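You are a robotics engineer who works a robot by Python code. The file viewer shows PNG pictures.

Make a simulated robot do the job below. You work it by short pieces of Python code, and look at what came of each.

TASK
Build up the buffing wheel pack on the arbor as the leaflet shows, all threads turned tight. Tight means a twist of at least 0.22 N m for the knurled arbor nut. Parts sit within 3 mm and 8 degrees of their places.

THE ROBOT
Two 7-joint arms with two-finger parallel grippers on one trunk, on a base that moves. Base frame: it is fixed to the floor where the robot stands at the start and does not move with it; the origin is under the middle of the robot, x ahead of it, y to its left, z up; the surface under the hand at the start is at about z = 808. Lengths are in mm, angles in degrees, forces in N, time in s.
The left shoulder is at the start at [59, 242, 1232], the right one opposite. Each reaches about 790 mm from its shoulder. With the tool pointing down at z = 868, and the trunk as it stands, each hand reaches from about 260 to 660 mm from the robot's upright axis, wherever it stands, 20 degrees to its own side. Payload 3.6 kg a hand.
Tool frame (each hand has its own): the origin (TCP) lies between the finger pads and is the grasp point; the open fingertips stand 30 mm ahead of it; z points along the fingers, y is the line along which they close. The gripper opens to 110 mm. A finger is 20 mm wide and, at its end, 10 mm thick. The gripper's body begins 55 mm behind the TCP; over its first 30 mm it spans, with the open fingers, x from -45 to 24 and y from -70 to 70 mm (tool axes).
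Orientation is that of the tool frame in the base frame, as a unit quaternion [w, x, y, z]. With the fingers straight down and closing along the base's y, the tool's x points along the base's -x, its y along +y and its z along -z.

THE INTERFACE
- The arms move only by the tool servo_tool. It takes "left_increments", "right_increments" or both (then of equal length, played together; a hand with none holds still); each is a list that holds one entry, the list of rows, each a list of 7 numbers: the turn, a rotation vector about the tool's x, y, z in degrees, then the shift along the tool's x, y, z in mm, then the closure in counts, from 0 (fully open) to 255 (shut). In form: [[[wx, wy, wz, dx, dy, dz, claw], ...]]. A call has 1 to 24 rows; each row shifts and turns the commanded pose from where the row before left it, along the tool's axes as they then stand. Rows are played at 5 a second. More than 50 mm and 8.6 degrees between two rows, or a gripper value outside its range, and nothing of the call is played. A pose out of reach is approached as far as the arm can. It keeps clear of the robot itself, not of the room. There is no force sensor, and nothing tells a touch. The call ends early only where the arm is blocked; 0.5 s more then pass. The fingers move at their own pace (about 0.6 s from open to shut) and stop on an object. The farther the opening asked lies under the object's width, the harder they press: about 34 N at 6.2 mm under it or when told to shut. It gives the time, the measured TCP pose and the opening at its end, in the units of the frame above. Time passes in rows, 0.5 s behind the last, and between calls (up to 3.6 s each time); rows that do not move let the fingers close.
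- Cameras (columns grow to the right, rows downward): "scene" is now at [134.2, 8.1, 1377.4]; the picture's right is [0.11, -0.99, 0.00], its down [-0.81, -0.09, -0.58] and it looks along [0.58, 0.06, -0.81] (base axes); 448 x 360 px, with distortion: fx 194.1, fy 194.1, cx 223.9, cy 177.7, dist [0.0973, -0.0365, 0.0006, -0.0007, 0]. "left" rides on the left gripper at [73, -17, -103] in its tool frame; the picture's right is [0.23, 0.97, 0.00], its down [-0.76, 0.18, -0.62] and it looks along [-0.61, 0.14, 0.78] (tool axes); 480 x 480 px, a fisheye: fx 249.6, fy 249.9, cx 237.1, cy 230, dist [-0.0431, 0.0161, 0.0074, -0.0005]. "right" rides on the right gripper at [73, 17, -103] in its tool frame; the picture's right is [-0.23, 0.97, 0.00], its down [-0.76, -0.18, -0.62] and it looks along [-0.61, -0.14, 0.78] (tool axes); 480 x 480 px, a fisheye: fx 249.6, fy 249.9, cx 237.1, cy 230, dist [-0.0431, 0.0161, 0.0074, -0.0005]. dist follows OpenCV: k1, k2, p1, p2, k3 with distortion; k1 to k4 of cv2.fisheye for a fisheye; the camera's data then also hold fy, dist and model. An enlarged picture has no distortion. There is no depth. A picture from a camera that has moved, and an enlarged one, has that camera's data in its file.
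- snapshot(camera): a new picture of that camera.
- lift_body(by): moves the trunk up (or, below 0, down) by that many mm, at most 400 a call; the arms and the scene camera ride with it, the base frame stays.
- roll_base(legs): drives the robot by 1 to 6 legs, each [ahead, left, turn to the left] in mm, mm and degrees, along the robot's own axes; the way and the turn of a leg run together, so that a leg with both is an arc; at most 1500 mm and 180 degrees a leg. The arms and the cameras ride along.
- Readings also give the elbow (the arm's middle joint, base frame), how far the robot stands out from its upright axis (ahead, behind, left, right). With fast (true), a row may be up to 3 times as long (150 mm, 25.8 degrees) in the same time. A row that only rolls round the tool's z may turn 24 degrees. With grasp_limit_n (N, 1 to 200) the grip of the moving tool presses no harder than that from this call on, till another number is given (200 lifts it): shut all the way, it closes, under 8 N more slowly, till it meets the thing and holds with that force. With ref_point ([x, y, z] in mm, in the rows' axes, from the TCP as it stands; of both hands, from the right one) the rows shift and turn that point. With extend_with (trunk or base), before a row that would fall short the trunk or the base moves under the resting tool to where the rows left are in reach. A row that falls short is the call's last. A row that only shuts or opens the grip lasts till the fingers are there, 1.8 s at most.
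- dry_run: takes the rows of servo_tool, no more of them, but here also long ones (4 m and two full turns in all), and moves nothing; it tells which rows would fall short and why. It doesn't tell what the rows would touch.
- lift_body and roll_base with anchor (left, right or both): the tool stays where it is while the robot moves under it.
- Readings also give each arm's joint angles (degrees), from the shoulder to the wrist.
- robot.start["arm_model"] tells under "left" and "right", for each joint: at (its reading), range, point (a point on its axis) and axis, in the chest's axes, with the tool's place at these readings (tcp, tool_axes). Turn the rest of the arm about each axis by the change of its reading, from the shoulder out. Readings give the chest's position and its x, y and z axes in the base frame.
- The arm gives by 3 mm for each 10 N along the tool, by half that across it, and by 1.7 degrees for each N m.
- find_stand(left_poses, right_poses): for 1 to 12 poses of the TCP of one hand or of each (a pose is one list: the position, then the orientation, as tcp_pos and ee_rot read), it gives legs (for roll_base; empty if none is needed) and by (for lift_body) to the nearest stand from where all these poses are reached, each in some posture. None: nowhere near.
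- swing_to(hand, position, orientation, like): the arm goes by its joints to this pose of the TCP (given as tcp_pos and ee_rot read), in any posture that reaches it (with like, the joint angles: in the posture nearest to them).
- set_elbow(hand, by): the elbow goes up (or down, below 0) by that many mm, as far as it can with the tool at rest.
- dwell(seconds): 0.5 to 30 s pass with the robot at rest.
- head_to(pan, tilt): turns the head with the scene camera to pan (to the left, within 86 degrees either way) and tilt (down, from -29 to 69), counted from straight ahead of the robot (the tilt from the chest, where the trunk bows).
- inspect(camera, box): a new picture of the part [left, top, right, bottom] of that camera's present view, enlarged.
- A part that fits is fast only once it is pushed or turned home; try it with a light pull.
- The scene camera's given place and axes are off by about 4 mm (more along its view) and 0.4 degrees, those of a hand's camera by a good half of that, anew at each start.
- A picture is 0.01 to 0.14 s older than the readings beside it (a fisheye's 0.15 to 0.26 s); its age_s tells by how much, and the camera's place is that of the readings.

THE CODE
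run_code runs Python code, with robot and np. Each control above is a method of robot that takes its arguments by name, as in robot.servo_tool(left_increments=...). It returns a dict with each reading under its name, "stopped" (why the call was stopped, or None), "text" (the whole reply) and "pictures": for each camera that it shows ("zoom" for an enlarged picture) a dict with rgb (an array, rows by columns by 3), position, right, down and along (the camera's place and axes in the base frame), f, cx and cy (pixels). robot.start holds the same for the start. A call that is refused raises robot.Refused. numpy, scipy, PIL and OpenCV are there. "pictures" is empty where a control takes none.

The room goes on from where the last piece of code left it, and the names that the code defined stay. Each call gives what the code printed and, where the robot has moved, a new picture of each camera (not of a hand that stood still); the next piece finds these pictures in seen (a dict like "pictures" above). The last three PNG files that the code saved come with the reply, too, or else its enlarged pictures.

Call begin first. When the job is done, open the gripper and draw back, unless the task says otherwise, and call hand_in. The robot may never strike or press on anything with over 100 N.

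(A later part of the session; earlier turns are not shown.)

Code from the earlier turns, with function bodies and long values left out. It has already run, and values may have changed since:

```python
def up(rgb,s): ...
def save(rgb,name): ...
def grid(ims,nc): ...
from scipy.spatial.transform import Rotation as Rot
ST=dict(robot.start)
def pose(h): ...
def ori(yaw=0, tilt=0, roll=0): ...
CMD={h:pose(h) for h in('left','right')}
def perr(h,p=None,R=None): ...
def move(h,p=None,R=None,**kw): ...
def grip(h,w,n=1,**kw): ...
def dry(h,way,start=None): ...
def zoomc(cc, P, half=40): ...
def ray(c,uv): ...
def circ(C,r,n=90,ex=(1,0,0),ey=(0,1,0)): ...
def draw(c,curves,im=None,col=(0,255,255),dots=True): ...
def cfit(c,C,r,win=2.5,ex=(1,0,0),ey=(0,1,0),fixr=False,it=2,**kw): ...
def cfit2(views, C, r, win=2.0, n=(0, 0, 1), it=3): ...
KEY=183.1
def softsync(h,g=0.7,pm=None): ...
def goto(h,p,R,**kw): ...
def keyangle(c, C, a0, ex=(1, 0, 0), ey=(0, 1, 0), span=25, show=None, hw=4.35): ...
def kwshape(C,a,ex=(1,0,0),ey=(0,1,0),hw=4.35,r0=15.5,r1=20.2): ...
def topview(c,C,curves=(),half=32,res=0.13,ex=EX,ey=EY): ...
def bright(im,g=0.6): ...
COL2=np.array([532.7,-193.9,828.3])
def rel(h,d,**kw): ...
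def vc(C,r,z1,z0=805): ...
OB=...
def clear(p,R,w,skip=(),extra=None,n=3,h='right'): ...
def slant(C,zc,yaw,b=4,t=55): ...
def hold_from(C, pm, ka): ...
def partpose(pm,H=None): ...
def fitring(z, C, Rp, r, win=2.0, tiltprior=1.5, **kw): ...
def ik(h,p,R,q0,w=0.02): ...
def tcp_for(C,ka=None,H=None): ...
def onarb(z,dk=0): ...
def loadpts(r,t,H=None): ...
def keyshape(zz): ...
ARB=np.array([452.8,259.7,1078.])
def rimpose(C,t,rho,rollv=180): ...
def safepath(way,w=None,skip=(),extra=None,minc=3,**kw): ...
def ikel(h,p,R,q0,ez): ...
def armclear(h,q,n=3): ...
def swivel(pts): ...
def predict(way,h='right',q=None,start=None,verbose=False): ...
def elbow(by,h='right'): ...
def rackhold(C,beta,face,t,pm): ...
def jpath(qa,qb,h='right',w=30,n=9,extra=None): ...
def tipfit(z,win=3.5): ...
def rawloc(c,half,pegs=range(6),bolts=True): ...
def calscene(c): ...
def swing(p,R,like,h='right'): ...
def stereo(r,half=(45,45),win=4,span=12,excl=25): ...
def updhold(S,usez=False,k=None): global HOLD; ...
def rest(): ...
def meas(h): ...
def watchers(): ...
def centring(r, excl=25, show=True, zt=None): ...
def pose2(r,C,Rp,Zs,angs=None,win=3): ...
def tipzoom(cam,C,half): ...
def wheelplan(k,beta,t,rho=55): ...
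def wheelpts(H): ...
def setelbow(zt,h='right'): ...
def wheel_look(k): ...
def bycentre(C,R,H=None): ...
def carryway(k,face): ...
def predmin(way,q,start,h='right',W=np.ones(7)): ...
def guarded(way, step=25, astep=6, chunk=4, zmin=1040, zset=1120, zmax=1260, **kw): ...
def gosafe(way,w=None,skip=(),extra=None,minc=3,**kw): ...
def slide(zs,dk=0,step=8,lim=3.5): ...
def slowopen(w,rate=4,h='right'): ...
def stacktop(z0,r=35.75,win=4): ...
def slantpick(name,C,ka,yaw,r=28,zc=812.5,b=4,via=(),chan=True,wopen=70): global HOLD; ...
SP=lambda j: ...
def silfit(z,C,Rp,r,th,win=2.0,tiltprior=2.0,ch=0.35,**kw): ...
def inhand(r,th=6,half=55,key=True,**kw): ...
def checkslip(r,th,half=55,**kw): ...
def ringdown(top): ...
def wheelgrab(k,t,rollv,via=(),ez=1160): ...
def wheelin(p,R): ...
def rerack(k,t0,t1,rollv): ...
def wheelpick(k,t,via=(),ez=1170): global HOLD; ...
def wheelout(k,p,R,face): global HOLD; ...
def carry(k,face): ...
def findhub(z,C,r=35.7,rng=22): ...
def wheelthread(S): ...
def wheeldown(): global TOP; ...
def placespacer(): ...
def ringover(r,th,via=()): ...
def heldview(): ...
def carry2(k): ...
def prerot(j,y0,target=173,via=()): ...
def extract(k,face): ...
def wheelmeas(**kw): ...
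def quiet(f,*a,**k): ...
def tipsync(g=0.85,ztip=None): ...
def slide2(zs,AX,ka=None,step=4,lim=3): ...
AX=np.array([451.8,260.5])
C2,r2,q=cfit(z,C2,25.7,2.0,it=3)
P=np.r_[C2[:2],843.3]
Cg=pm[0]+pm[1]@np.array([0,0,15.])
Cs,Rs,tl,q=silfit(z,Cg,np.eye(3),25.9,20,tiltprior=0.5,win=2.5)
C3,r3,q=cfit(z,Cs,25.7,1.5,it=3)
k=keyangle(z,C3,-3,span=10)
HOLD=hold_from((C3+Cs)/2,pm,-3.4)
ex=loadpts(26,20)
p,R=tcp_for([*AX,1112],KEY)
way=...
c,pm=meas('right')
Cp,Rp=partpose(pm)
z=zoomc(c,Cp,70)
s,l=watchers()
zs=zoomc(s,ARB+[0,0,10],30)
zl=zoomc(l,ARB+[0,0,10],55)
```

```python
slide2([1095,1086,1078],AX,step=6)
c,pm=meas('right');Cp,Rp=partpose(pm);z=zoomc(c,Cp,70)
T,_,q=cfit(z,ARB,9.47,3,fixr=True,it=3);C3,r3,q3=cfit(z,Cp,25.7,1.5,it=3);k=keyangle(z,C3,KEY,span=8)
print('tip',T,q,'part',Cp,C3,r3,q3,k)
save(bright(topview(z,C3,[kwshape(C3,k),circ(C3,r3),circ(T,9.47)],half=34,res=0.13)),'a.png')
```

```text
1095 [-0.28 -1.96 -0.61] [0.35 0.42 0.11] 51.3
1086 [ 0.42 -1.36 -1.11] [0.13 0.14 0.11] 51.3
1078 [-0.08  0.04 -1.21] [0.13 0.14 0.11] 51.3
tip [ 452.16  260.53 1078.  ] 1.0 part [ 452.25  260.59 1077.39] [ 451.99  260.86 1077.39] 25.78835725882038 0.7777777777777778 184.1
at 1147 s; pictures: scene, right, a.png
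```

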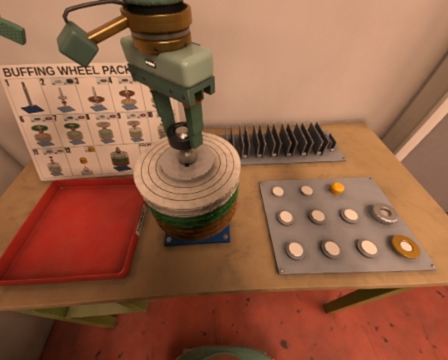

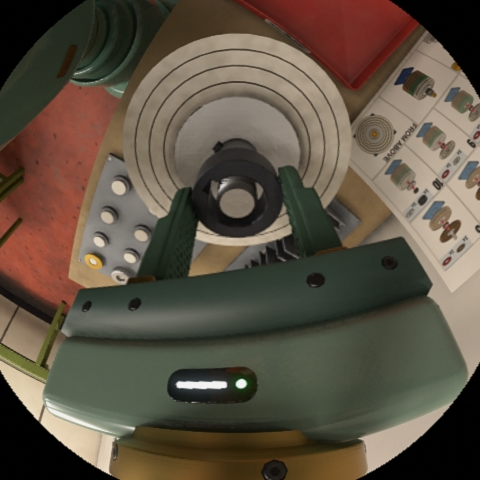

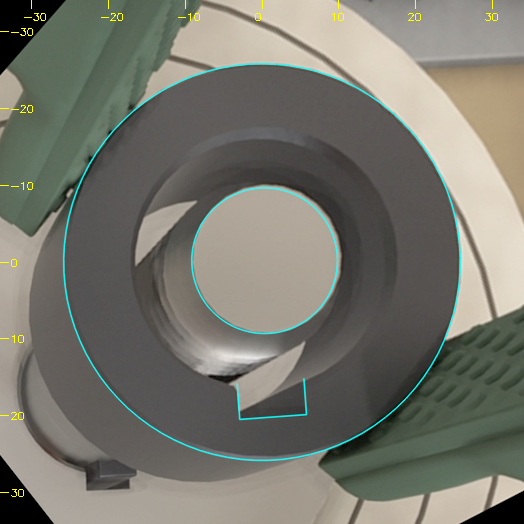

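```python
softsync('right',g=0.7,pm=pm)
AX=np.array([452.1,260.4])
ok=slide2([1060,1050,1044,1040,1037,1034,1032.5],AX,KEY-0.5,step=5,lim=3)
c,pm=meas('right');Cp,Rp=partpose(pm);z=zoomc(c,Cp,70)
Cs,Rs,tl,q=silfit(z,Cp,Rp,25.9,20,tiltprior=0.5,win=2.5);print(Cp,Cs,np.degrees(Rs[:2,2]),q)
s,l=watchers();zs=zoomc(s,Cp,30);zl=zoomc(l,Cp,45)
save(grid([bright(z['rgb'])[60:420,:448],zs['rgb'][:360,:448],zl['rgb'][60:420,:448]],3),'a.png')
```

```text
1060 [ 0.42 -1.27 -0.91] [0.09 0.03 0.25] 51.3
1050 [ 0.82 -1.37  1.59] [-0.05 -0.04  0.25] 51.3
1044 [-0.68 -1.07  1.59] [0.09 0.03 0.25] 51.3
1040 [ 0.52 -0.47  0.59] [0.13 0.13 0.03] 51.3
1037 [-0.18 -1.07  0.79] [0.09 0.03 0.14] 51.3
1034 [ 0.12 -0.57  1.39] [0.17 0.24 0.14] 51.3
1032.5 [-0.78 -1.27  1.39] [0.02 0.17 0.14] 51.3
[ 451.76  259.92 1033.95] [ 451.8   259.9  1033.56] [0.11 0.06] 0.744
at 1153 s; pictures: scene, right, a.png
```

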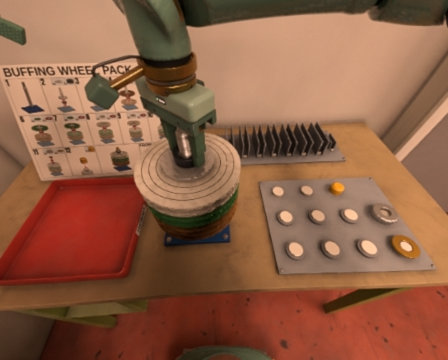

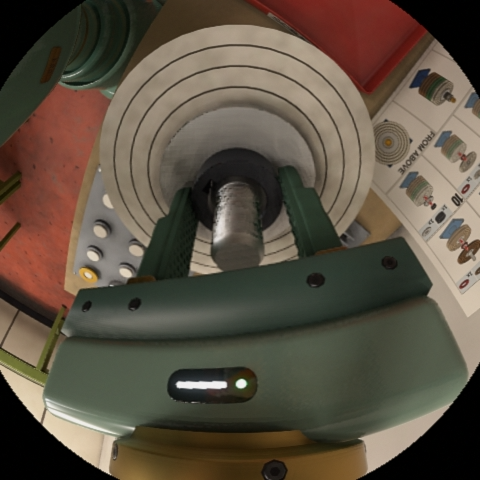

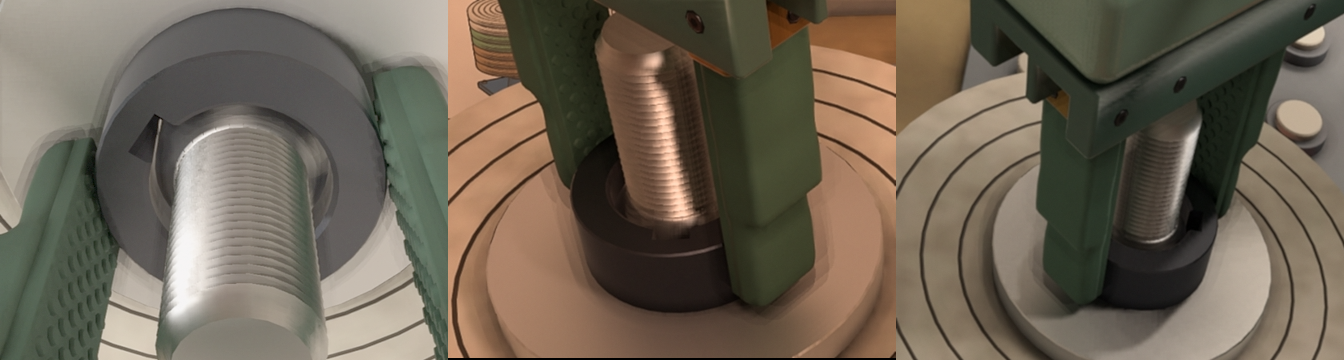

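```python
grip('right',72);softsync('right')
p,R=CMD['right'];move('right',p+[0,0,25],R,step=8,quiet=True)
gosafe([(np.r_[p[:2],1125],R)],zmin=1060,zset=1130)
s,l=watchers();C=np.array([*ARB[:2],1033.3]);zs=zoomc(s,C,28);zl=zoomc(l,C,40)
print(cfit2([(zs,{}),(zl,{})],C,25.7,2.5,it=4))
ims=[zs['rgb'][:360,:448],zl['rgb'][60:420,:448]]
OB['a_col2']=vc(ARB[:2],26,1033.5,1013)
WA=np.array([368.0,-217.4,821.6])
way=[(np.array([450,150,1125.]),ori(100,0,180)),(np.array([440,20,1080.]),ori(55,0,180)),(np.array([400,-140,980.]),ori(20,0,180)),(np.r_[WA[:2],900],ori(0,0,180))]
print(dry('right',way))
gosafe(way,step=35,astep=8,zmin=1060,zset=1130)
c,pm=meas('right');softsync('right',pm=pm);z=zoomc(c,WA,50)
Cs,Rs,tl,q=silfit(z,WA,np.eye(3),25.7,5,tiltprior=0.2,win=3);print(Cs,q)
ims.append(topview(z,Cs,[circ(Cs,25.7)],half=36,res=0.2)[:360,:360])
save(np.concatenate(ims,1),'a.png')
```

```text
right width 72.2
clear [(23.8, 'finger', 'thread'), (30.8, 'finger', 'shaft'), (39.6, 'finger', 'fl2')]
at [ 451.5  260.2 1125.8] err [-0.98  0.53  0.8 ] [ 0.06  0.12 -0.02] w 72.2 q [139.3, -2.2, -99.4, 74.7, -87.4, 110.4, -102.9] [348.3, -10.6, 1295.1]
(array([ 452.5 ,  259.23, 1032.99]), np.float64(25.94), np.float64(0.7388888888888889))
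every row is in reach
clear [(19.0, 'finger', 'thread'), (49.3, 'finger', 'wash'), (50.8, 'finger', 'r5')]
at [ 364.8 -216.1  898.4] err [-3.2  1.3 -1.6] [-0.11 -0.11 -0.11] w 72.2 q [137.4, 92.3, -128.8, 128.3, -127.3, 106.1, 3.0] [116.6, -363.9, 1101.7]
[ 367.53 -217.46  821.5 ] 0.872
Traceback (most recent call last):
  File "code145", line 15, in <module>
    save(np.concatenate(ims,1),'a.png')
         ~~~~~~~~~~~~~~^^^^^^^
ValueError: all the input array dimensions except for the concatenation axis must match exactly, but along dimension 0, the array at index 0 has size 358 and the array at index 1 has size 360
at 1165 s; pictures: scene, right, 2801_zoom.png, 2802_zoom.png, 2818_zoom.png
```

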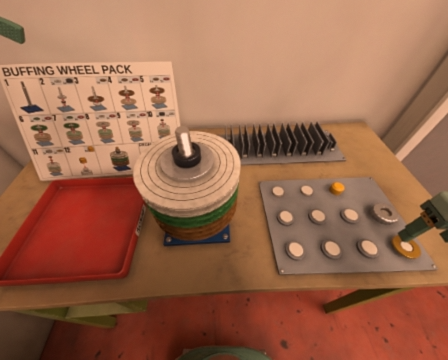

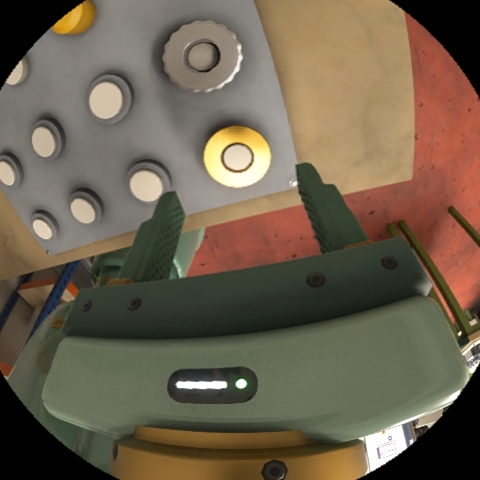

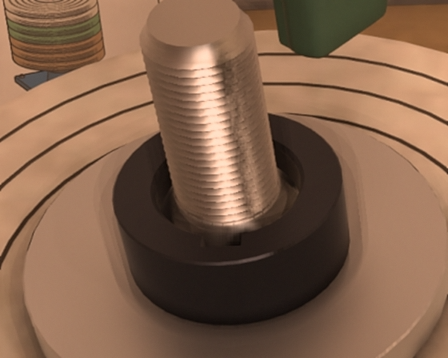

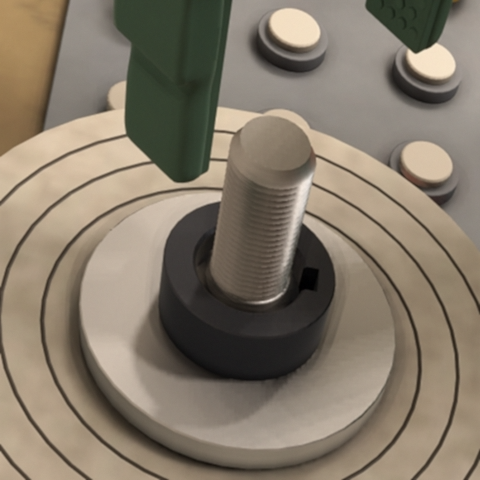

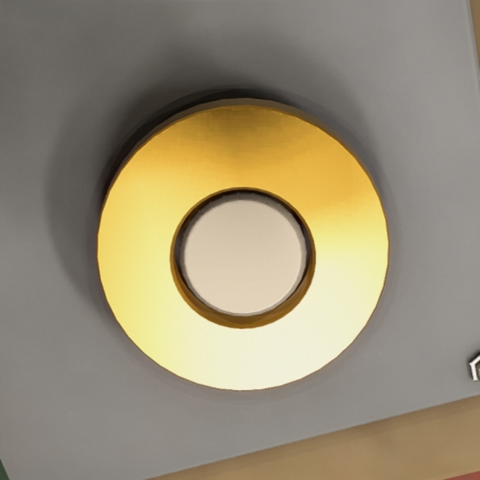

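```python
z1=z;R=ori(0,0,180)
move('right',np.r_[Cs[:2],866],R,step=12,quiet=True)
c,pm=meas('right');softsync('right',pm=pm);z=zoomc(c,WA,62);print(pm[0],ST['right_elbow'])
Cs,Rs,tl,q=silfit(z,Cs,np.eye(3),25.7,5,tiltprior=0.2,win=2);print(Cs,q)
Co,ro,q=cfit(z,Cs,25.5,1.5,it=3);print('outer',Co,ro,q)
Ci,ri,q=cfit(z,Cs,12.6,1.2,it=3);print('inner',Ci,ri,q)
print(cfit2([(z1,{}),(z,{})],Cs,25.5,1.5,it=4))
save(topview(z,Cs,[circ(Co,ro),circ(Ci,ri)],half=32,res=0.1),'a.png')
```

```text
[ 366.6  -216.54  866.44] [119.2, -364.3, 1101.9]
[ 367.05 -216.88  821.67] 0.792
outer [ 367.95 -217.12  821.67] 25.70998668584505 0.9444444444444444
inner [ 367.87 -217.13  821.67] 12.923034208032607 0.9555555555555556
(array([ 370.36, -218.04,  826.72]), np.float64(24.99), np.float64(0.7611111111111111))
at 1166 s; pictures: scene, right, a.png
```

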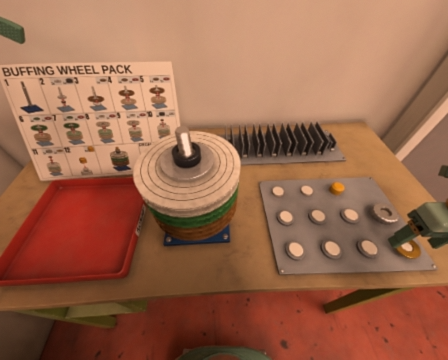

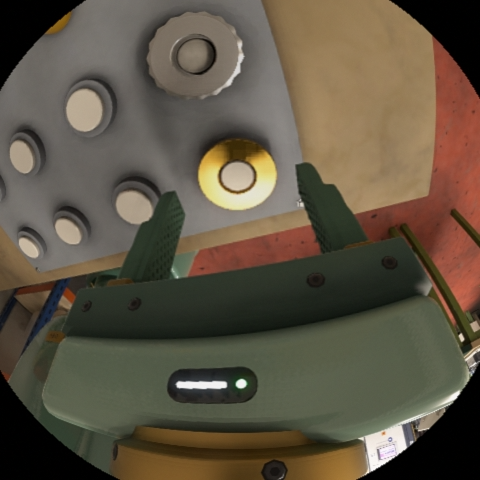

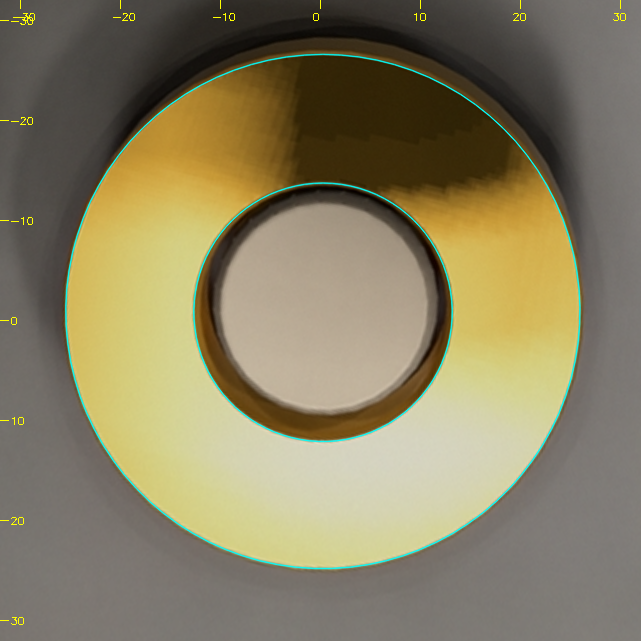

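```python
P=np.r_[Co[:2],845.3];print(clear(P,R,72,skip=('wash',)))
move('right',P,R,step=7,quiet=True);print(perr('right'));grip('right',0,n=2)
rel('right',[0,0,12],quiet=True,step=4);rel('right',[0,0,45],quiet=True)
c,pm=meas('right');Cg=pm[0]+pm[1]@np.array([0,0,24.]);z=zoomc(c,Cg,68)
Cs,Rs,tl,q=silfit(z,Cg,np.eye(3),25.9,5,tiltprior=1,win=2.5);print(Cs,np.degrees(Rs[:2,2]),q,'in tool',pm[1].T@(Cs-pm[0]))
Co,ro,q=cfit(z,Cg,25.7,1.5,it=3);print('outer',Co,ro,q,pm[1].T@(Co-pm[0]))
Ci,ri,q=cfit(z,Cg,12.9,1.2,it=3);print('inner',Ci,ri,q)
save(topview(z,Co,[circ(Co,ro),circ(Ci,ri)],half=32,res=0.12),'a.png')
```

```text
[(7.0, 'finger', 'plate'), (10.3, 'finger', 'table'), (15.4, 'finger', 'r5')]
(array([ 0.45, -1.08, -0.2 ]), array([-0.11, -0.11, -0.11]))
right width 50.6
[ 366.79 -217.41  877.12] [1.13 0.44] 0.912 in tool [-0.5   0.02 23.61]
outer [ 366.39 -217.4   876.72] 25.87327391713339 0.9333333333333333 [-0.9   0.01 24.  ]
inner [ 366.29 -217.36  876.72] 12.969492080858304 1.0
at 1171 s; pictures: scene, right, a.png
```

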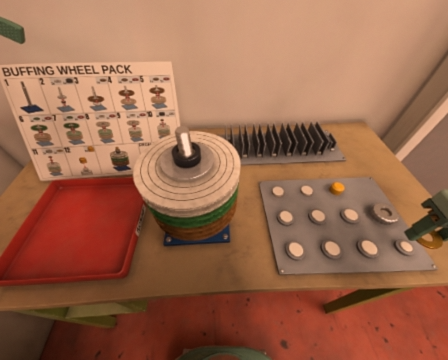

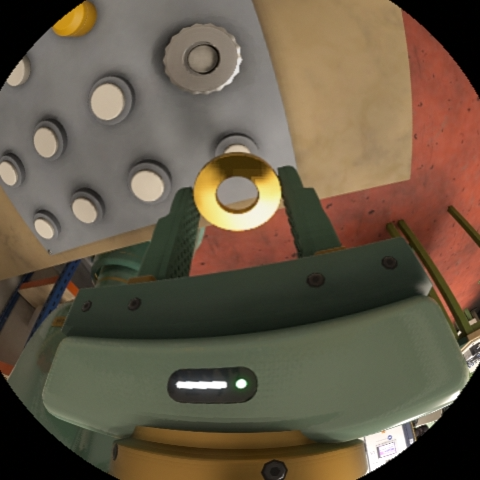

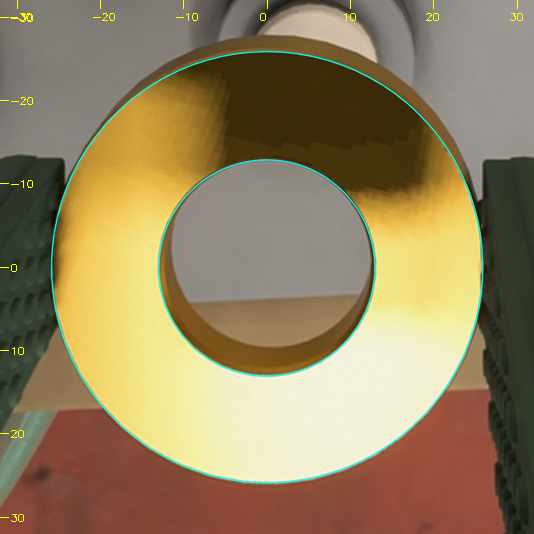

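```python
HOLD=hold_from(pm[0]+pm[1]@np.array([-0.6,0,23.7]),pm,0.);OB.pop('wash',None)
ex=loadpts(26,5)
p,R=tcp_for([*AX,1100],10)
way=[(np.array([400,-140,990.]),ori(0,0,180)),(np.array([440,20,1090.]),ori(5,0,180)),(np.array([450,150,1128.]),ori(10,0,180)),(p,R)]
gosafe(way,step=35,astep=8,extra=ex,zmin=1060,zset=1130)
goto('right',*tcp_for([*AX,1088],10))
c,pm=meas('right');Cp,Rp=partpose(pm);z=zoomc(c,Cp,68);print(Cp,np.degrees(Rp[:2,2]))
T,_,q=cfit(z,np.r_[AX,1078],9.47,2.5,fixr=True,it=3);Co,ro,q3=cfit(z,Cp,25.8,1.5,it=3);print('tip',T,q,'washer',Co,ro,q3)
s,l=watchers();zs=zoomc(s,ARB+[0,0,0],30);zl=zoomc(l,ARB+[0,0,0],45)
def row(ims,h=358): return np.concatenate([im[(im.shape[0]-h)//2:(im.shape[0]-h)//2+h] for im in ims],1)
save(row([draw(z,[circ(T,9.47)]),zs['rgb'],zl['rgb']]),'a.png')
```

```text
clear [(16.5, 'finger', 'thread'), (17.3, 'load', 'thread'), (59.8, 'load', 'nut')]
at [ 455.2  261.  1123.7] err [2.5  0.46 0.  ] [-0.14 -0.04 -0.2 ] w 50.6 q [135.1, -2.0, -94.0, 74.0, -96.0, 115.8, 27.8] [362.8, -10.3, 1278.7]
goto [ 452.7   260.54 1111.7 ] bias [2.05 0.65 0.41] [ 0.06 -0.07 -0.19]
[ 453.68  259.54 1087.01] [-0.01  0.02]
tip [ 451.98  259.85 1078.  ] 0.9 washer [ 453.61  259.51 1087.01] 25.80840703306062 0.9111111111111111
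at 1179 s; pictures: scene, right, a.png
```

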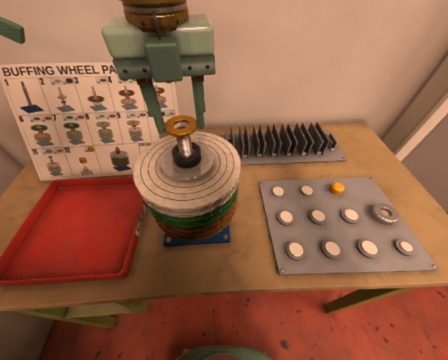

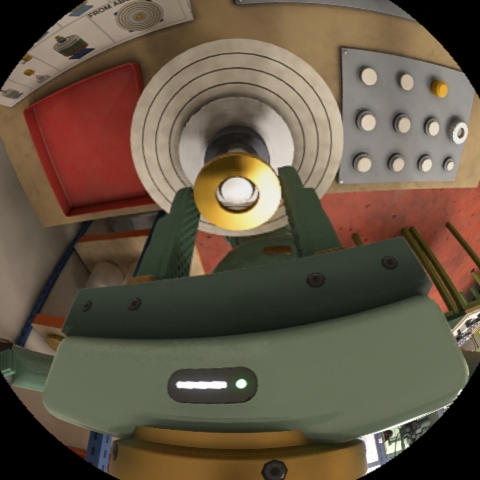

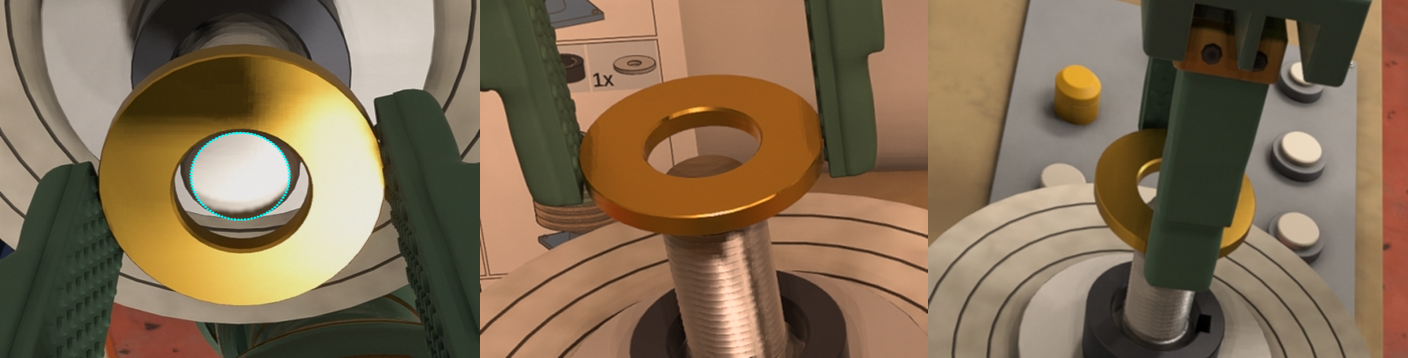

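```python
def recentre(dz,r=25.8,gain=1.0,half=68):
    global c,pm,z,T,Co
    off=(Co-T)[:2];rel('right',[-gain*off[0],-gain*off[1],dz],quiet=True,step=4)
    c,pm=meas('right');Cp,Rp=partpose(pm);z=zoomc(c,Cp,half)
    T,_,q=cfit(z,T,9.47,2.0,fixr=True,it=3);Co,ro,q3=cfit(z,Cp,r,1.5,it=3);print('tip',T,round(q,2),'part',Co,round(ro,2),round(q3,2),'off',(Co-T)[:2],'tilt',np.degrees(Rp[:2,2]))
recentre(-4)
recentre(-4,gain=0.8)
save(topview(z,Co,[circ(Co,25.8),circ(T,9.47)],half=32,res=0.12),'a.png')
```

```text
tip [ 451.85  260.27 1078.  ] 0.97 part [ 451.39  260.51 1083.36] 25.8 0.91 off [-0.46  0.24] tilt [-0.05  0.06]
tip [ 451.54  260.99 1078.  ] 1.0 part [ 451.6   260.63 1078.65] 25.82 0.86 off [ 0.05 -0.37] tilt [-0.1 -0. ]
at 1182 s; pictures: scene, right, a.png
```

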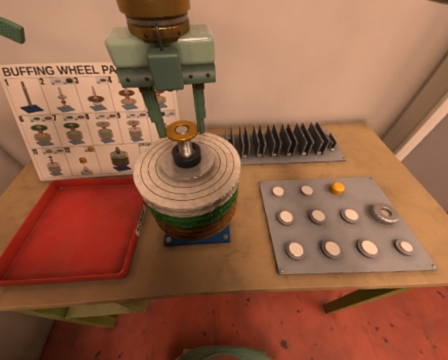

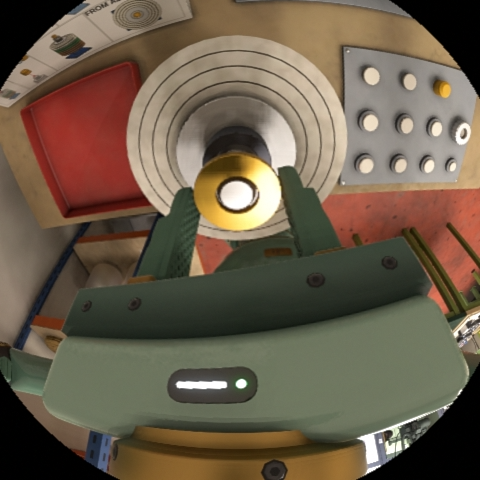

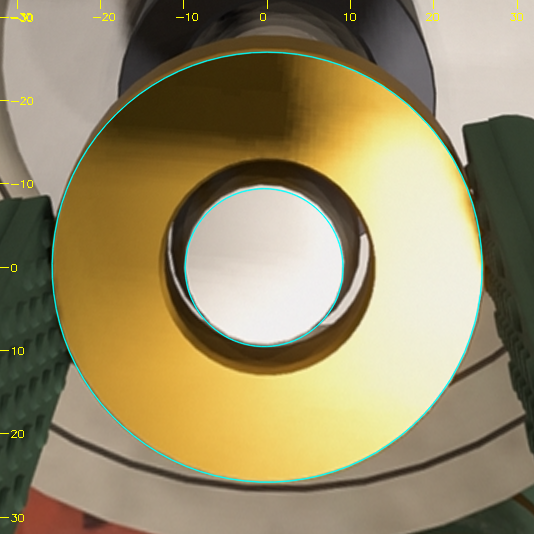

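```python
def down(d,step=4,lim=3.5):
    rel('right',[0,0,-d],quiet=True,step=step);e=perr('right');print('top',partpose(pose('right'))[0].round(1),*e,ST['right_width']);return e[0][2]<lim
for d in (5,8,10,10,5.5):
    if not down(d): print('BLOCKED');break
c,pm=meas('right');Cp,Rp=partpose(pm);z=zoomc(c,Cp,68);Cs,Rs,tl,q=silfit(z,Cp,Rp,25.9,5,tiltprior=1,win=2);print(Cp,Cs,np.degrees(Rs[:2,2]),q)
s,l=watchers();zs=zoomc(s,Cp,30)
save(row([z['rgb'],zs['rgb']]),'a.png')
```

```text
top [ 451.9  258.8 1074. ] [ 0.97 -1.79 -1.  ] [-0.01 -0.14 -0.31] 50.6
top [ 452.5  259.8 1066.5] [ 1.57 -0.79 -0.5 ] [-0.01 -0.14 -0.31] 50.6
top [ 449.   259.7 1056. ] [-1.93 -0.89 -1.  ] [-0.01 -0.14 -0.31] 50.6
top [ 451.2  259.1 1046.4] [ 0.27 -1.49 -0.6 ] [-0.01 -0.14 -0.31] 50.6
top [ 451.   259.3 1041.8] [ 0.07 -1.29  0.3 ] [-0.01 -0.14 -0.31] 50.6
[ 451.    259.7  1041.67] [ 451.23  259.75 1041.98] [1.53 0.9 ] 0.744
at 1187 s; pictures: scene, right, a.png
```

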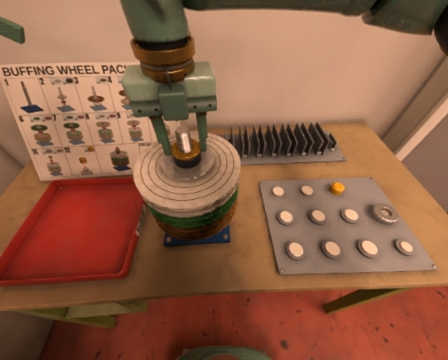

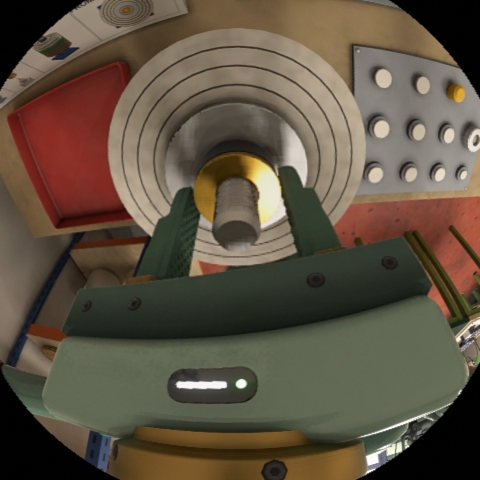

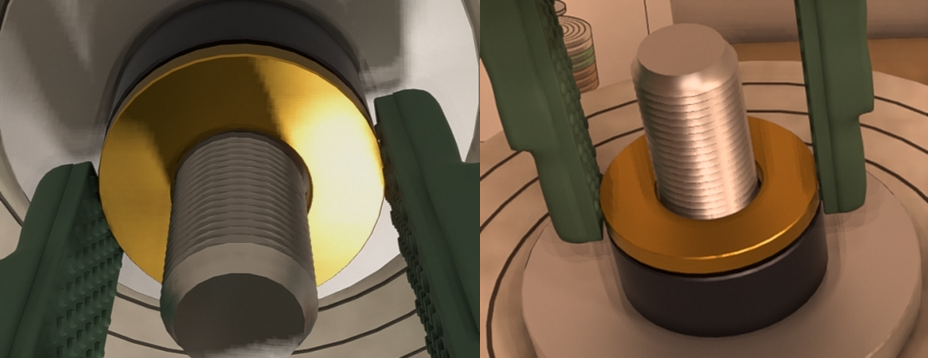

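```python
down(2.4)
grip('right',72);softsync('right')
p,R=CMD['right'];move('right',p+[0,0,20],R,step=8,quiet=True)
gosafe([(np.r_[p[:2],1128],R)],zmin=1060,zset=1130)
s,l=watchers();C=np.array([*ARB[:2],1038.2]);zs=zoomc(s,C+[0,0,10],28);zl=zoomc(l,C+[0,0,10],40)
print(cfit2([(zs,{}),(zl,{})],C,25.7,2.5,it=4))
save(row([zs['rgb'],zl['rgb']]),'a.png')
r1=robot.inspect(camera='scene',box=[28,135,103,195])['pictures']['zoom']['rgb'];r2=robot.inspect(camera='scene',box=[68,128,143,188])['pictures']['zoom']['rgb']
save(up(row([r1,r2]),2) if True else r1,'b.png')
```

```text
top [ 451.3  260.3 1040.2] [ 0.37 -0.29  1.1 ] [ 0.22 -0.12 -0.08] 50.6
right width 71.8
clear [(22.3, 'finger', 'thread'), (31.6, 'finger', 'a_col2'), (38.4, 'finger', 'shaft')]
at [ 450.1  259.2 1130.2] err [-0.37 -0.63  2.2 ] [ 0.1  -0.04 -0.02] w 71.8 q [135.9, -1.7, -93.7, 74.6, -95.4, 115.9, 28.2] [359.0, -11.9, 1277.5]
(array([ 452.29,  259.26, 1038.17]), np.float64(25.94), np.float64(0.65))
at 1192 s; pictures: scene, right, a.png, b.png
```

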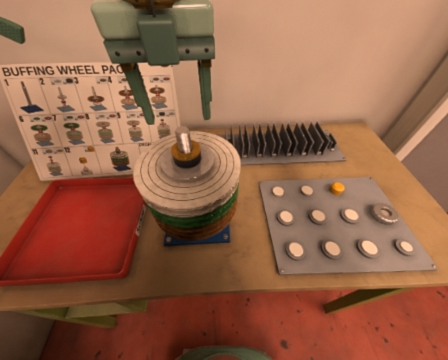

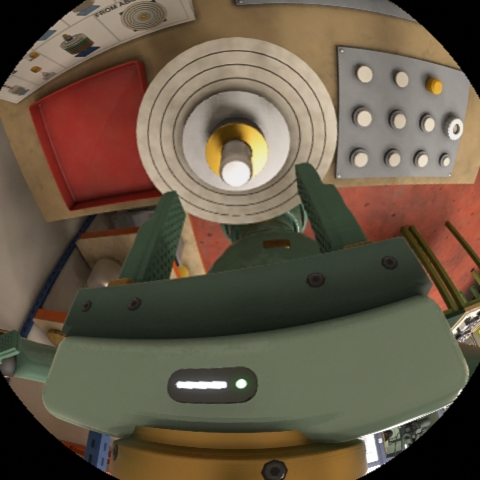

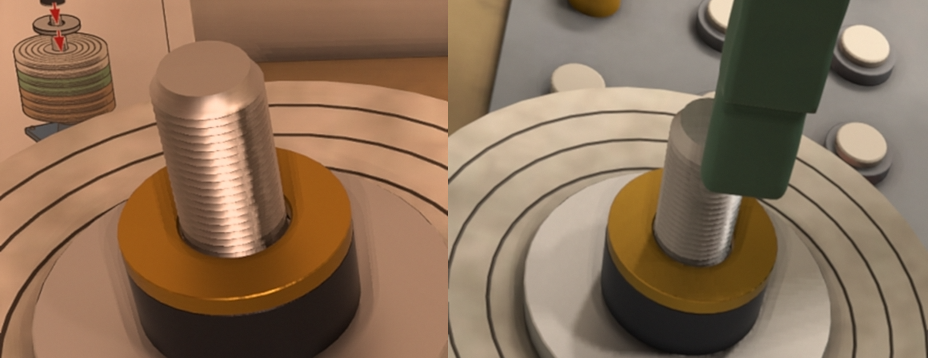

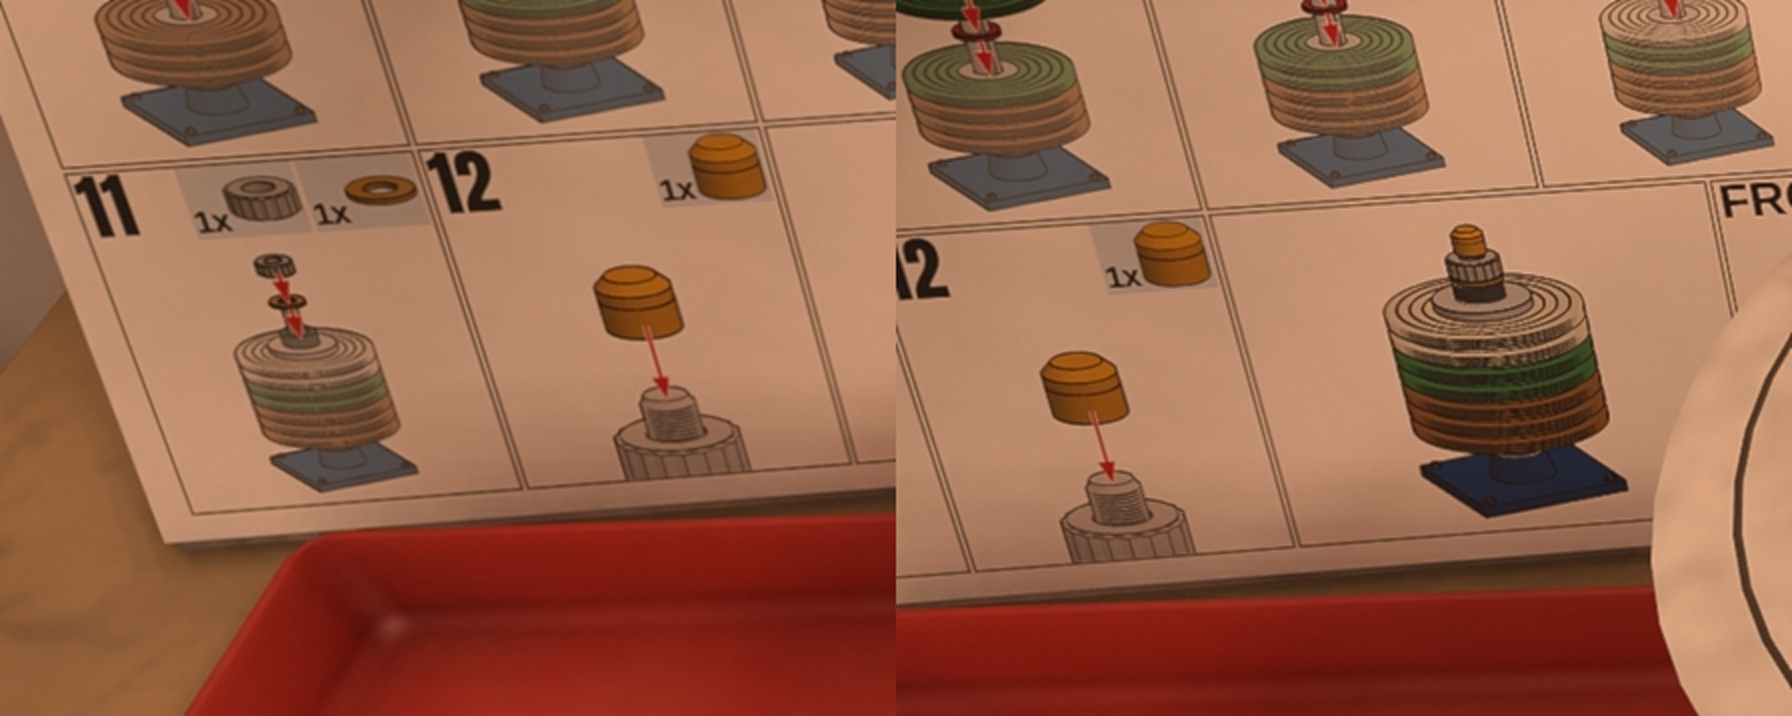

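```python
OB['a_col2']=vc(ARB[:2],26,1038.4,1013)
NU=np.array([451,-213.3,828.4])
grip('right',76)
way=[(np.array([450,150,1128.]),ori(10,0,180)),(np.array([450,20,1080.]),ori(5,0,180)),(np.array([450,-140,980.]),ori(0,0,180)),(np.r_[NU[:2],900],ori(0,0,180)),(np.r_[NU[:2],872],ori(0,0,180))]
gosafe(way,step=35,astep=8,zmin=1060,zset=1130)
c,pm=meas('right');softsync('right',pm=pm);z=zoomc(c,NU,66)
Co,ro,q=cfit(z,NU,24,2.0,it=3);print('outer',Co,ro,q)
Ci,ri,q=cfit(z,Co,13,2,it=3);print('inner',Ci,ri,q)
save(topview(z,Co,[circ(Co,ro),circ(Ci,ri)],half=36,res=0.1),'a.png')
```

```text
right width 75.7
clear [(17.1, 'finger', 'nut'), (20.0, 'finger', 'thread'), (24.6, 'finger', 'r2')]
at [ 452.3 -214.8  873.7] err [ 1.3 -1.5  1.7] [-0.23  0.46  0.23] w 75.7 q [118.4, 74.8, -118.3, 109.6, -117.8, 92.0, 6.2] [205.8, -344.8, 1132.4]
outer [ 451.88 -212.82  828.4 ] 24.062805803697987 0.9666666666666667
inner [ 451.87 -212.85  828.4 ] 12.989067816773304 1.0
at 1199 s; pictures: scene, right, a.png
```

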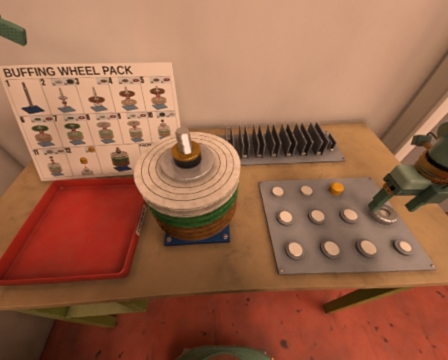

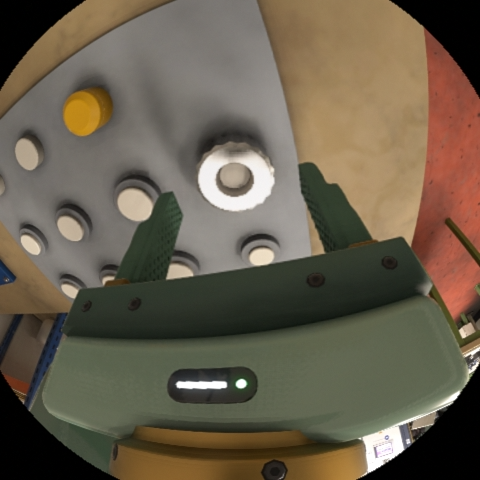

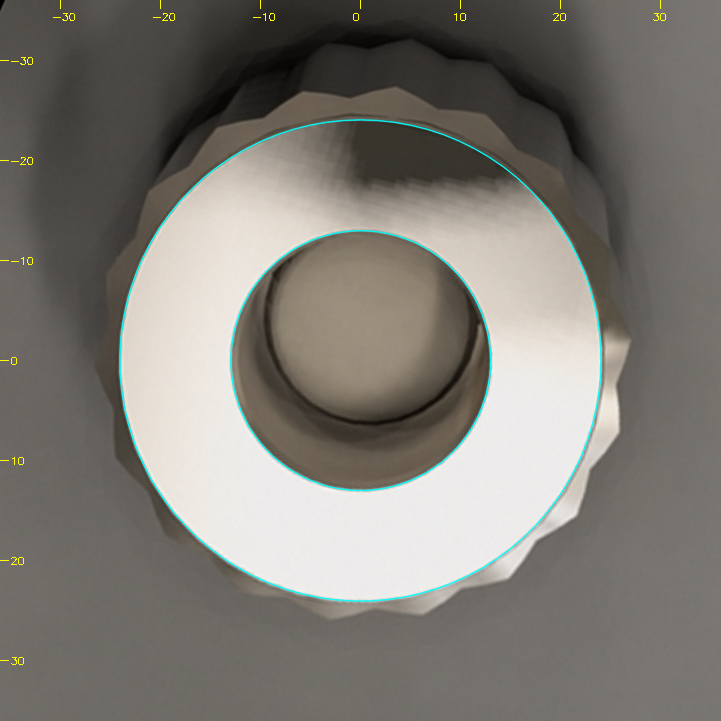

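```python
R=ori(-7.5,0,180);P=np.r_[Co[:2],843.0];print(clear(P,R,76,skip=('nut',)))
move('right',P+[0,0,20],R,step=7,quiet=True)
move('right',P,R,step=7,quiet=True);print(perr('right'));grip('right',0,n=2)
rel('right',[0,0,18],quiet=True,step=4);rel('right',[0,0,45],quiet=True)
c,pm=meas('right');Cg=pm[0]+pm[1]@np.array([0,0,14.6]);z=zoomc(c,Cg,72)
Co,ro,q=cfit(z,Cg,24,1.5,it=3);print('outer',Co,ro,q,pm[1].T@(Co-pm[0]))
Ci,ri,q=cfit(z,Cg,13,1.2,it=3);print('inner',Ci,ri,q)
save(topview(z,Co,[circ(Co,ro),circ(Ci,ri)],half=36,res=0.12),'a.png')
```

```text
[(4.7, 'finger', 'plate'), (8.0, 'finger', 'table'), (12.3, 'finger', 'r2')]
(array([-0.88,  0.92,  0.7 ]), array([-0.  ,  0.  ,  0.05]))
right width 53.2
outer [ 450.54 -212.49  890.62] 24.017449008903828 0.9222222222222223 [-0.54  0.16 14.6 ]
inner [ 450.45 -212.47  890.62] 12.90582440371884 0.9888888888888889
at 1206 s; pictures: scene, right, a.png
```

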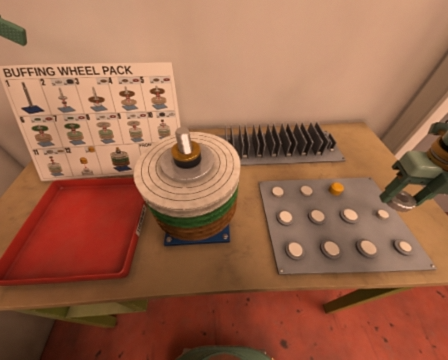

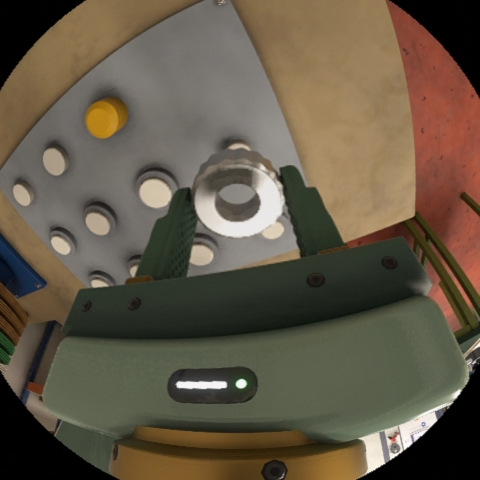

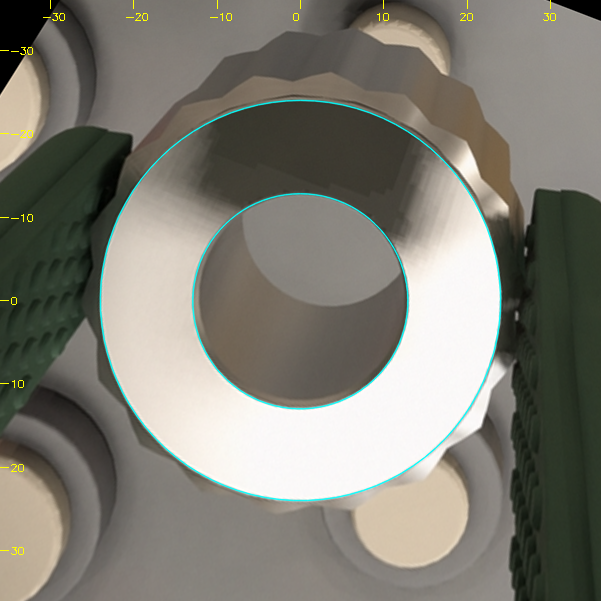

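```python
HOLD=[np.array([-0.55,0.15,14.6]),ori(0,0,180).T];OB.pop('nut',None)
ex=loadpts(27,20)
AX=np.array([451.9,260.4]);Y0=180
p,R=tcp_for([*AX,1112],Y0)
way=[(np.array([450,-140,990.]),ori(10,0,180)),(np.array([450,20,1090.]),ori(60,0,180)),(np.array([450,150,1130.]),ori(120,0,180)),(p,R)]
print(dry('right',way))
gosafe(way,step=35,astep=8,extra=ex,zmin=1060,zset=1130)
goto('right',*tcp_for([*AX,1104],Y0))
c,pm=meas('right');Cp,Rp=partpose(pm);z=zoomc(c,Cp,72);print(Cp,np.degrees(Rp[:2,2]))
Cf,rf,q=cfit(z,np.r_[AX,1013.0],49.9,3,fixr=True,it=3);print('flange',Cf,q)
s,l=watchers();zs=zoomc(s,ARB+[0,0,8],30);zl=zoomc(l,ARB+[0,0,8],45)
save(row([draw(z,[circ(np.r_[AX,1078],9.47),circ(Cf,49.9)]),zs['rgb'],zl['rgb']]),'a.png')
```

```text
every row is in reach
clear [(14.3, 'load', 'thread'), (19.2, 'finger', 'thread'), (53.6, 'load', 'a_col2')]
at [ 451.4  259.9 1127.4] err [ 0.05 -0.35  0.8 ] [ 0.11 -0.   -0.23] w 53.2 q [137.7, -2.0, -96.5, 74.5, -91.5, 113.1, -141.7] [357.6, -12.3, 1287.8]
goto [ 451.35  260.25 1118.6 ] bias [0.59 1.14 1.59] [ 0.04 -0.05 -0.24]
[ 452.5   259.59 1103.36] [-0.1 -0. ]
flange [ 456.66  259.16 1013.  ] 0.6333333333333333
at 1217 s; pictures: scene, right, a.png
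```

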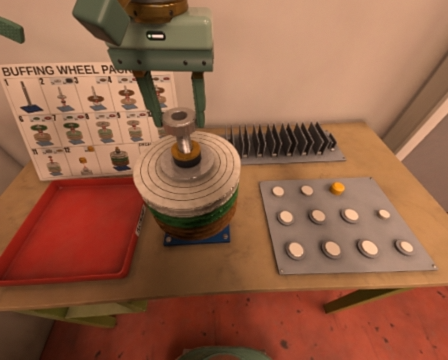

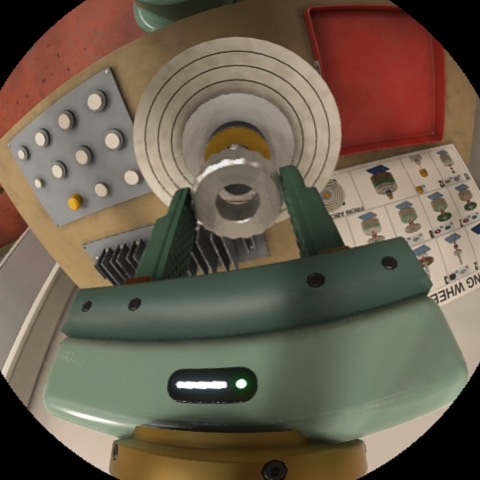

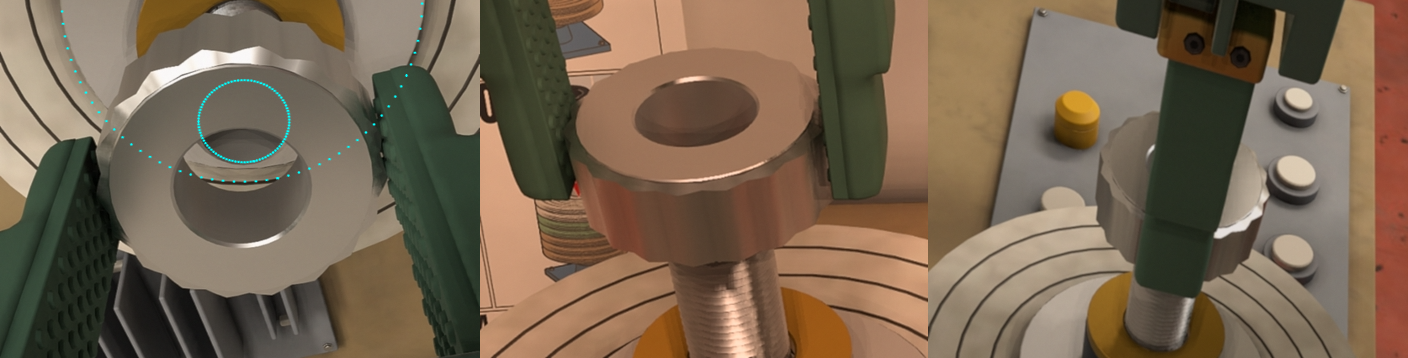

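```python
softsync('right',g=0.7,pm=pm)
def nutstate(tag=''):
    global c,pm
    c,pm=meas('right');Cp,Rp=partpose(pm);p,R=CMD['right']
    print(tag,'top',Cp.round(2),'lag',(pm[0]-p).round(2),'rot err',np.degrees(Rot.from_matrix(pm[1]@R.T).as_rotvec()).round(2),'j7',ST['right_joint angles'][6],'w',ST['right_width'])
    return pm[0]-p
for zz in (1099,1096,1094,1092,1090,1088):
    move('right',*tcp_for([*AX,zz],Y0),step=3,quiet=True);e=nutstate(zz)
    if e[2]>2.5: break
Cp,Rp=partpose(pm);z=zoomc(c,Cp,72);s,l=watchers();zs=zoomc(s,ARB+[0,0,4],30)
save(row([z['rgb'],zs['rgb']]),'a.png')
```

```text
1099 top [ 452.07  261.25 1099.04] lag [0.18 0.88 0.04] rot err [-0.1   0.04 -0.21] j7 -139.6 w 53.2
1096 top [ 452.38  261.48 1096.02] lag [0.48 1.09 0.02] rot err [-0.05 -0.01 -0.26] j7 -139.2 w 53.2
1094 top [ 451.92  261.69 1094.51] lag [0.02 1.31 0.51] rot err [-0.06  0.   -0.23] j7 -138.9 w 53.2
1092 top [ 451.91  260.2  1092.54] lag [-0.03 -0.18  0.54] rot err [-0.08 -0.15 -0.24] j7 -138.2 w 53.2
1090 top [ 451.13  261.18 1090.38] lag [-0.78  0.78  0.38] rot err [ 0.   -0.04 -0.2 ] j7 -138.1 w 53.2
1088 top [ 451.34  260.48 1088.16] lag [-0.55  0.1   0.16] rot err [-0.09  0.05 -0.3 ] j7 -137.9 w 53.2
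at 1225 s; pictures: scene, right, a.png
```

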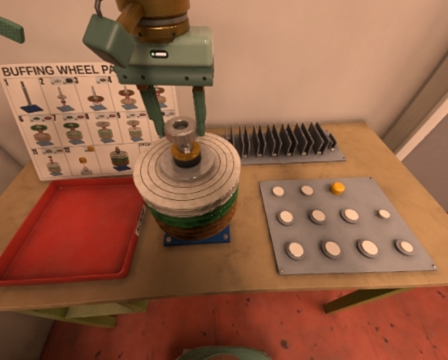

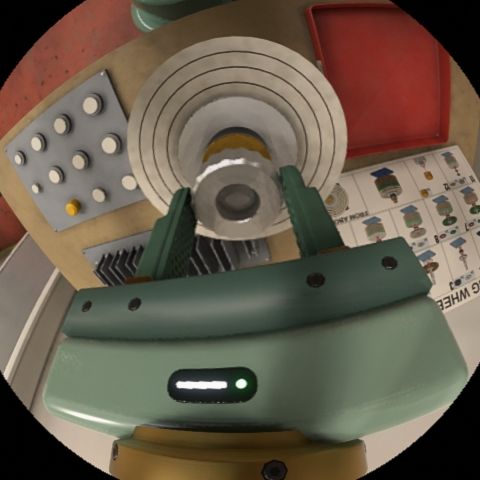

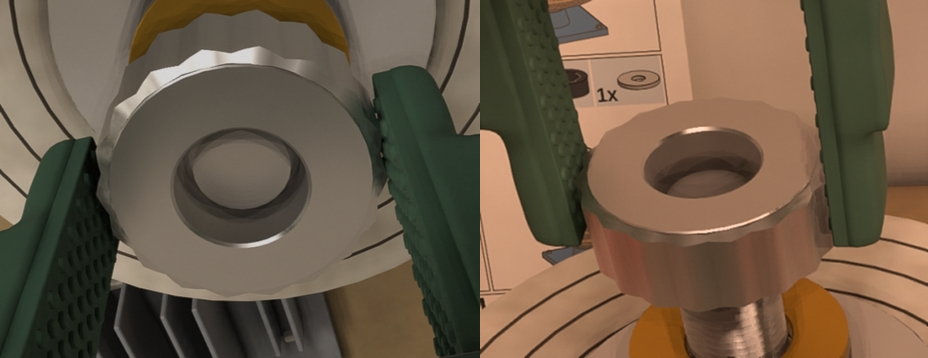

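```python
for zz in np.arange(1085,1055,-2.5):
    move('right',*tcp_for([*AX,zz],Y0),step=3,quiet=True);e=nutstate(zz)
    if e[2]>2.0: break
Cp,Rp=partpose(pm);z=zoomc(c,Cp,72);s,l=watchers();zs=zoomc(s,ARB+[0,0,-10],30)
Co,ro,q=cfit(z,Cp,24,1.5,it=3);print('outer',Co,ro,q,pm[1].T@(Co-pm[0]))
save(row([z['rgb'],zs['rgb']]),'a.png')
```

```text
1085.0 top [ 451.61  260.72 1085.63] lag [-0.28  0.35  0.63] rot err [-0.12  0.03 -0.26] j7 -137.5 w 53.2
1082.5 top [ 451.6   260.5  1083.07] lag [-0.31  0.13  0.57] rot err [-0.11 -0.02 -0.25] j7 -137.1 w 53.2
1080.0 top [ 451.73  260.12 1080.31] lag [-0.17 -0.27  0.31] rot err [-0.05  0.03 -0.22] j7 -136.8 w 53.2
1077.5 top [ 450.76  260.54 1077.94] lag [-1.14  0.14  0.44] rot err [ 0.03  0.   -0.28] j7 -136.4 w 53.2
1075.0 top [ 451.03  260.74 1075.35] lag [-0.87  0.35  0.35] rot err [-0.04 -0.   -0.22] j7 -136.1 w 53.2
1072.5 top [ 451.36  260.44 1073.02] lag [-0.54  0.06  0.52] rot err [-0.09  0.03 -0.29] j7 -135.8 w 53.2
1070.0 top [ 452.22  260.15 1069.64] lag [ 0.31 -0.24 -0.36] rot err [-0.03 -0.04 -0.28] j7 -135.3 w 53.2
1067.5 top [ 452.18  260.67 1068.15] lag [0.28 0.27 0.65] rot err [ 0.04 -0.01 -0.26] j7 -135.2 w 53.2
1065.0 top [ 452.17  260.67 1068.17] lag [0.26 0.26 3.17] rot err [ 0.04 -0.03 -0.27] j7 -135.1 w 53.2
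outer [ 452.06  260.66 1068.17] 23.971303486933202 0.7222222222222222 [-0.44  0.14 14.6 ]
at 1234 s; pictures: scene, right, a.png
```

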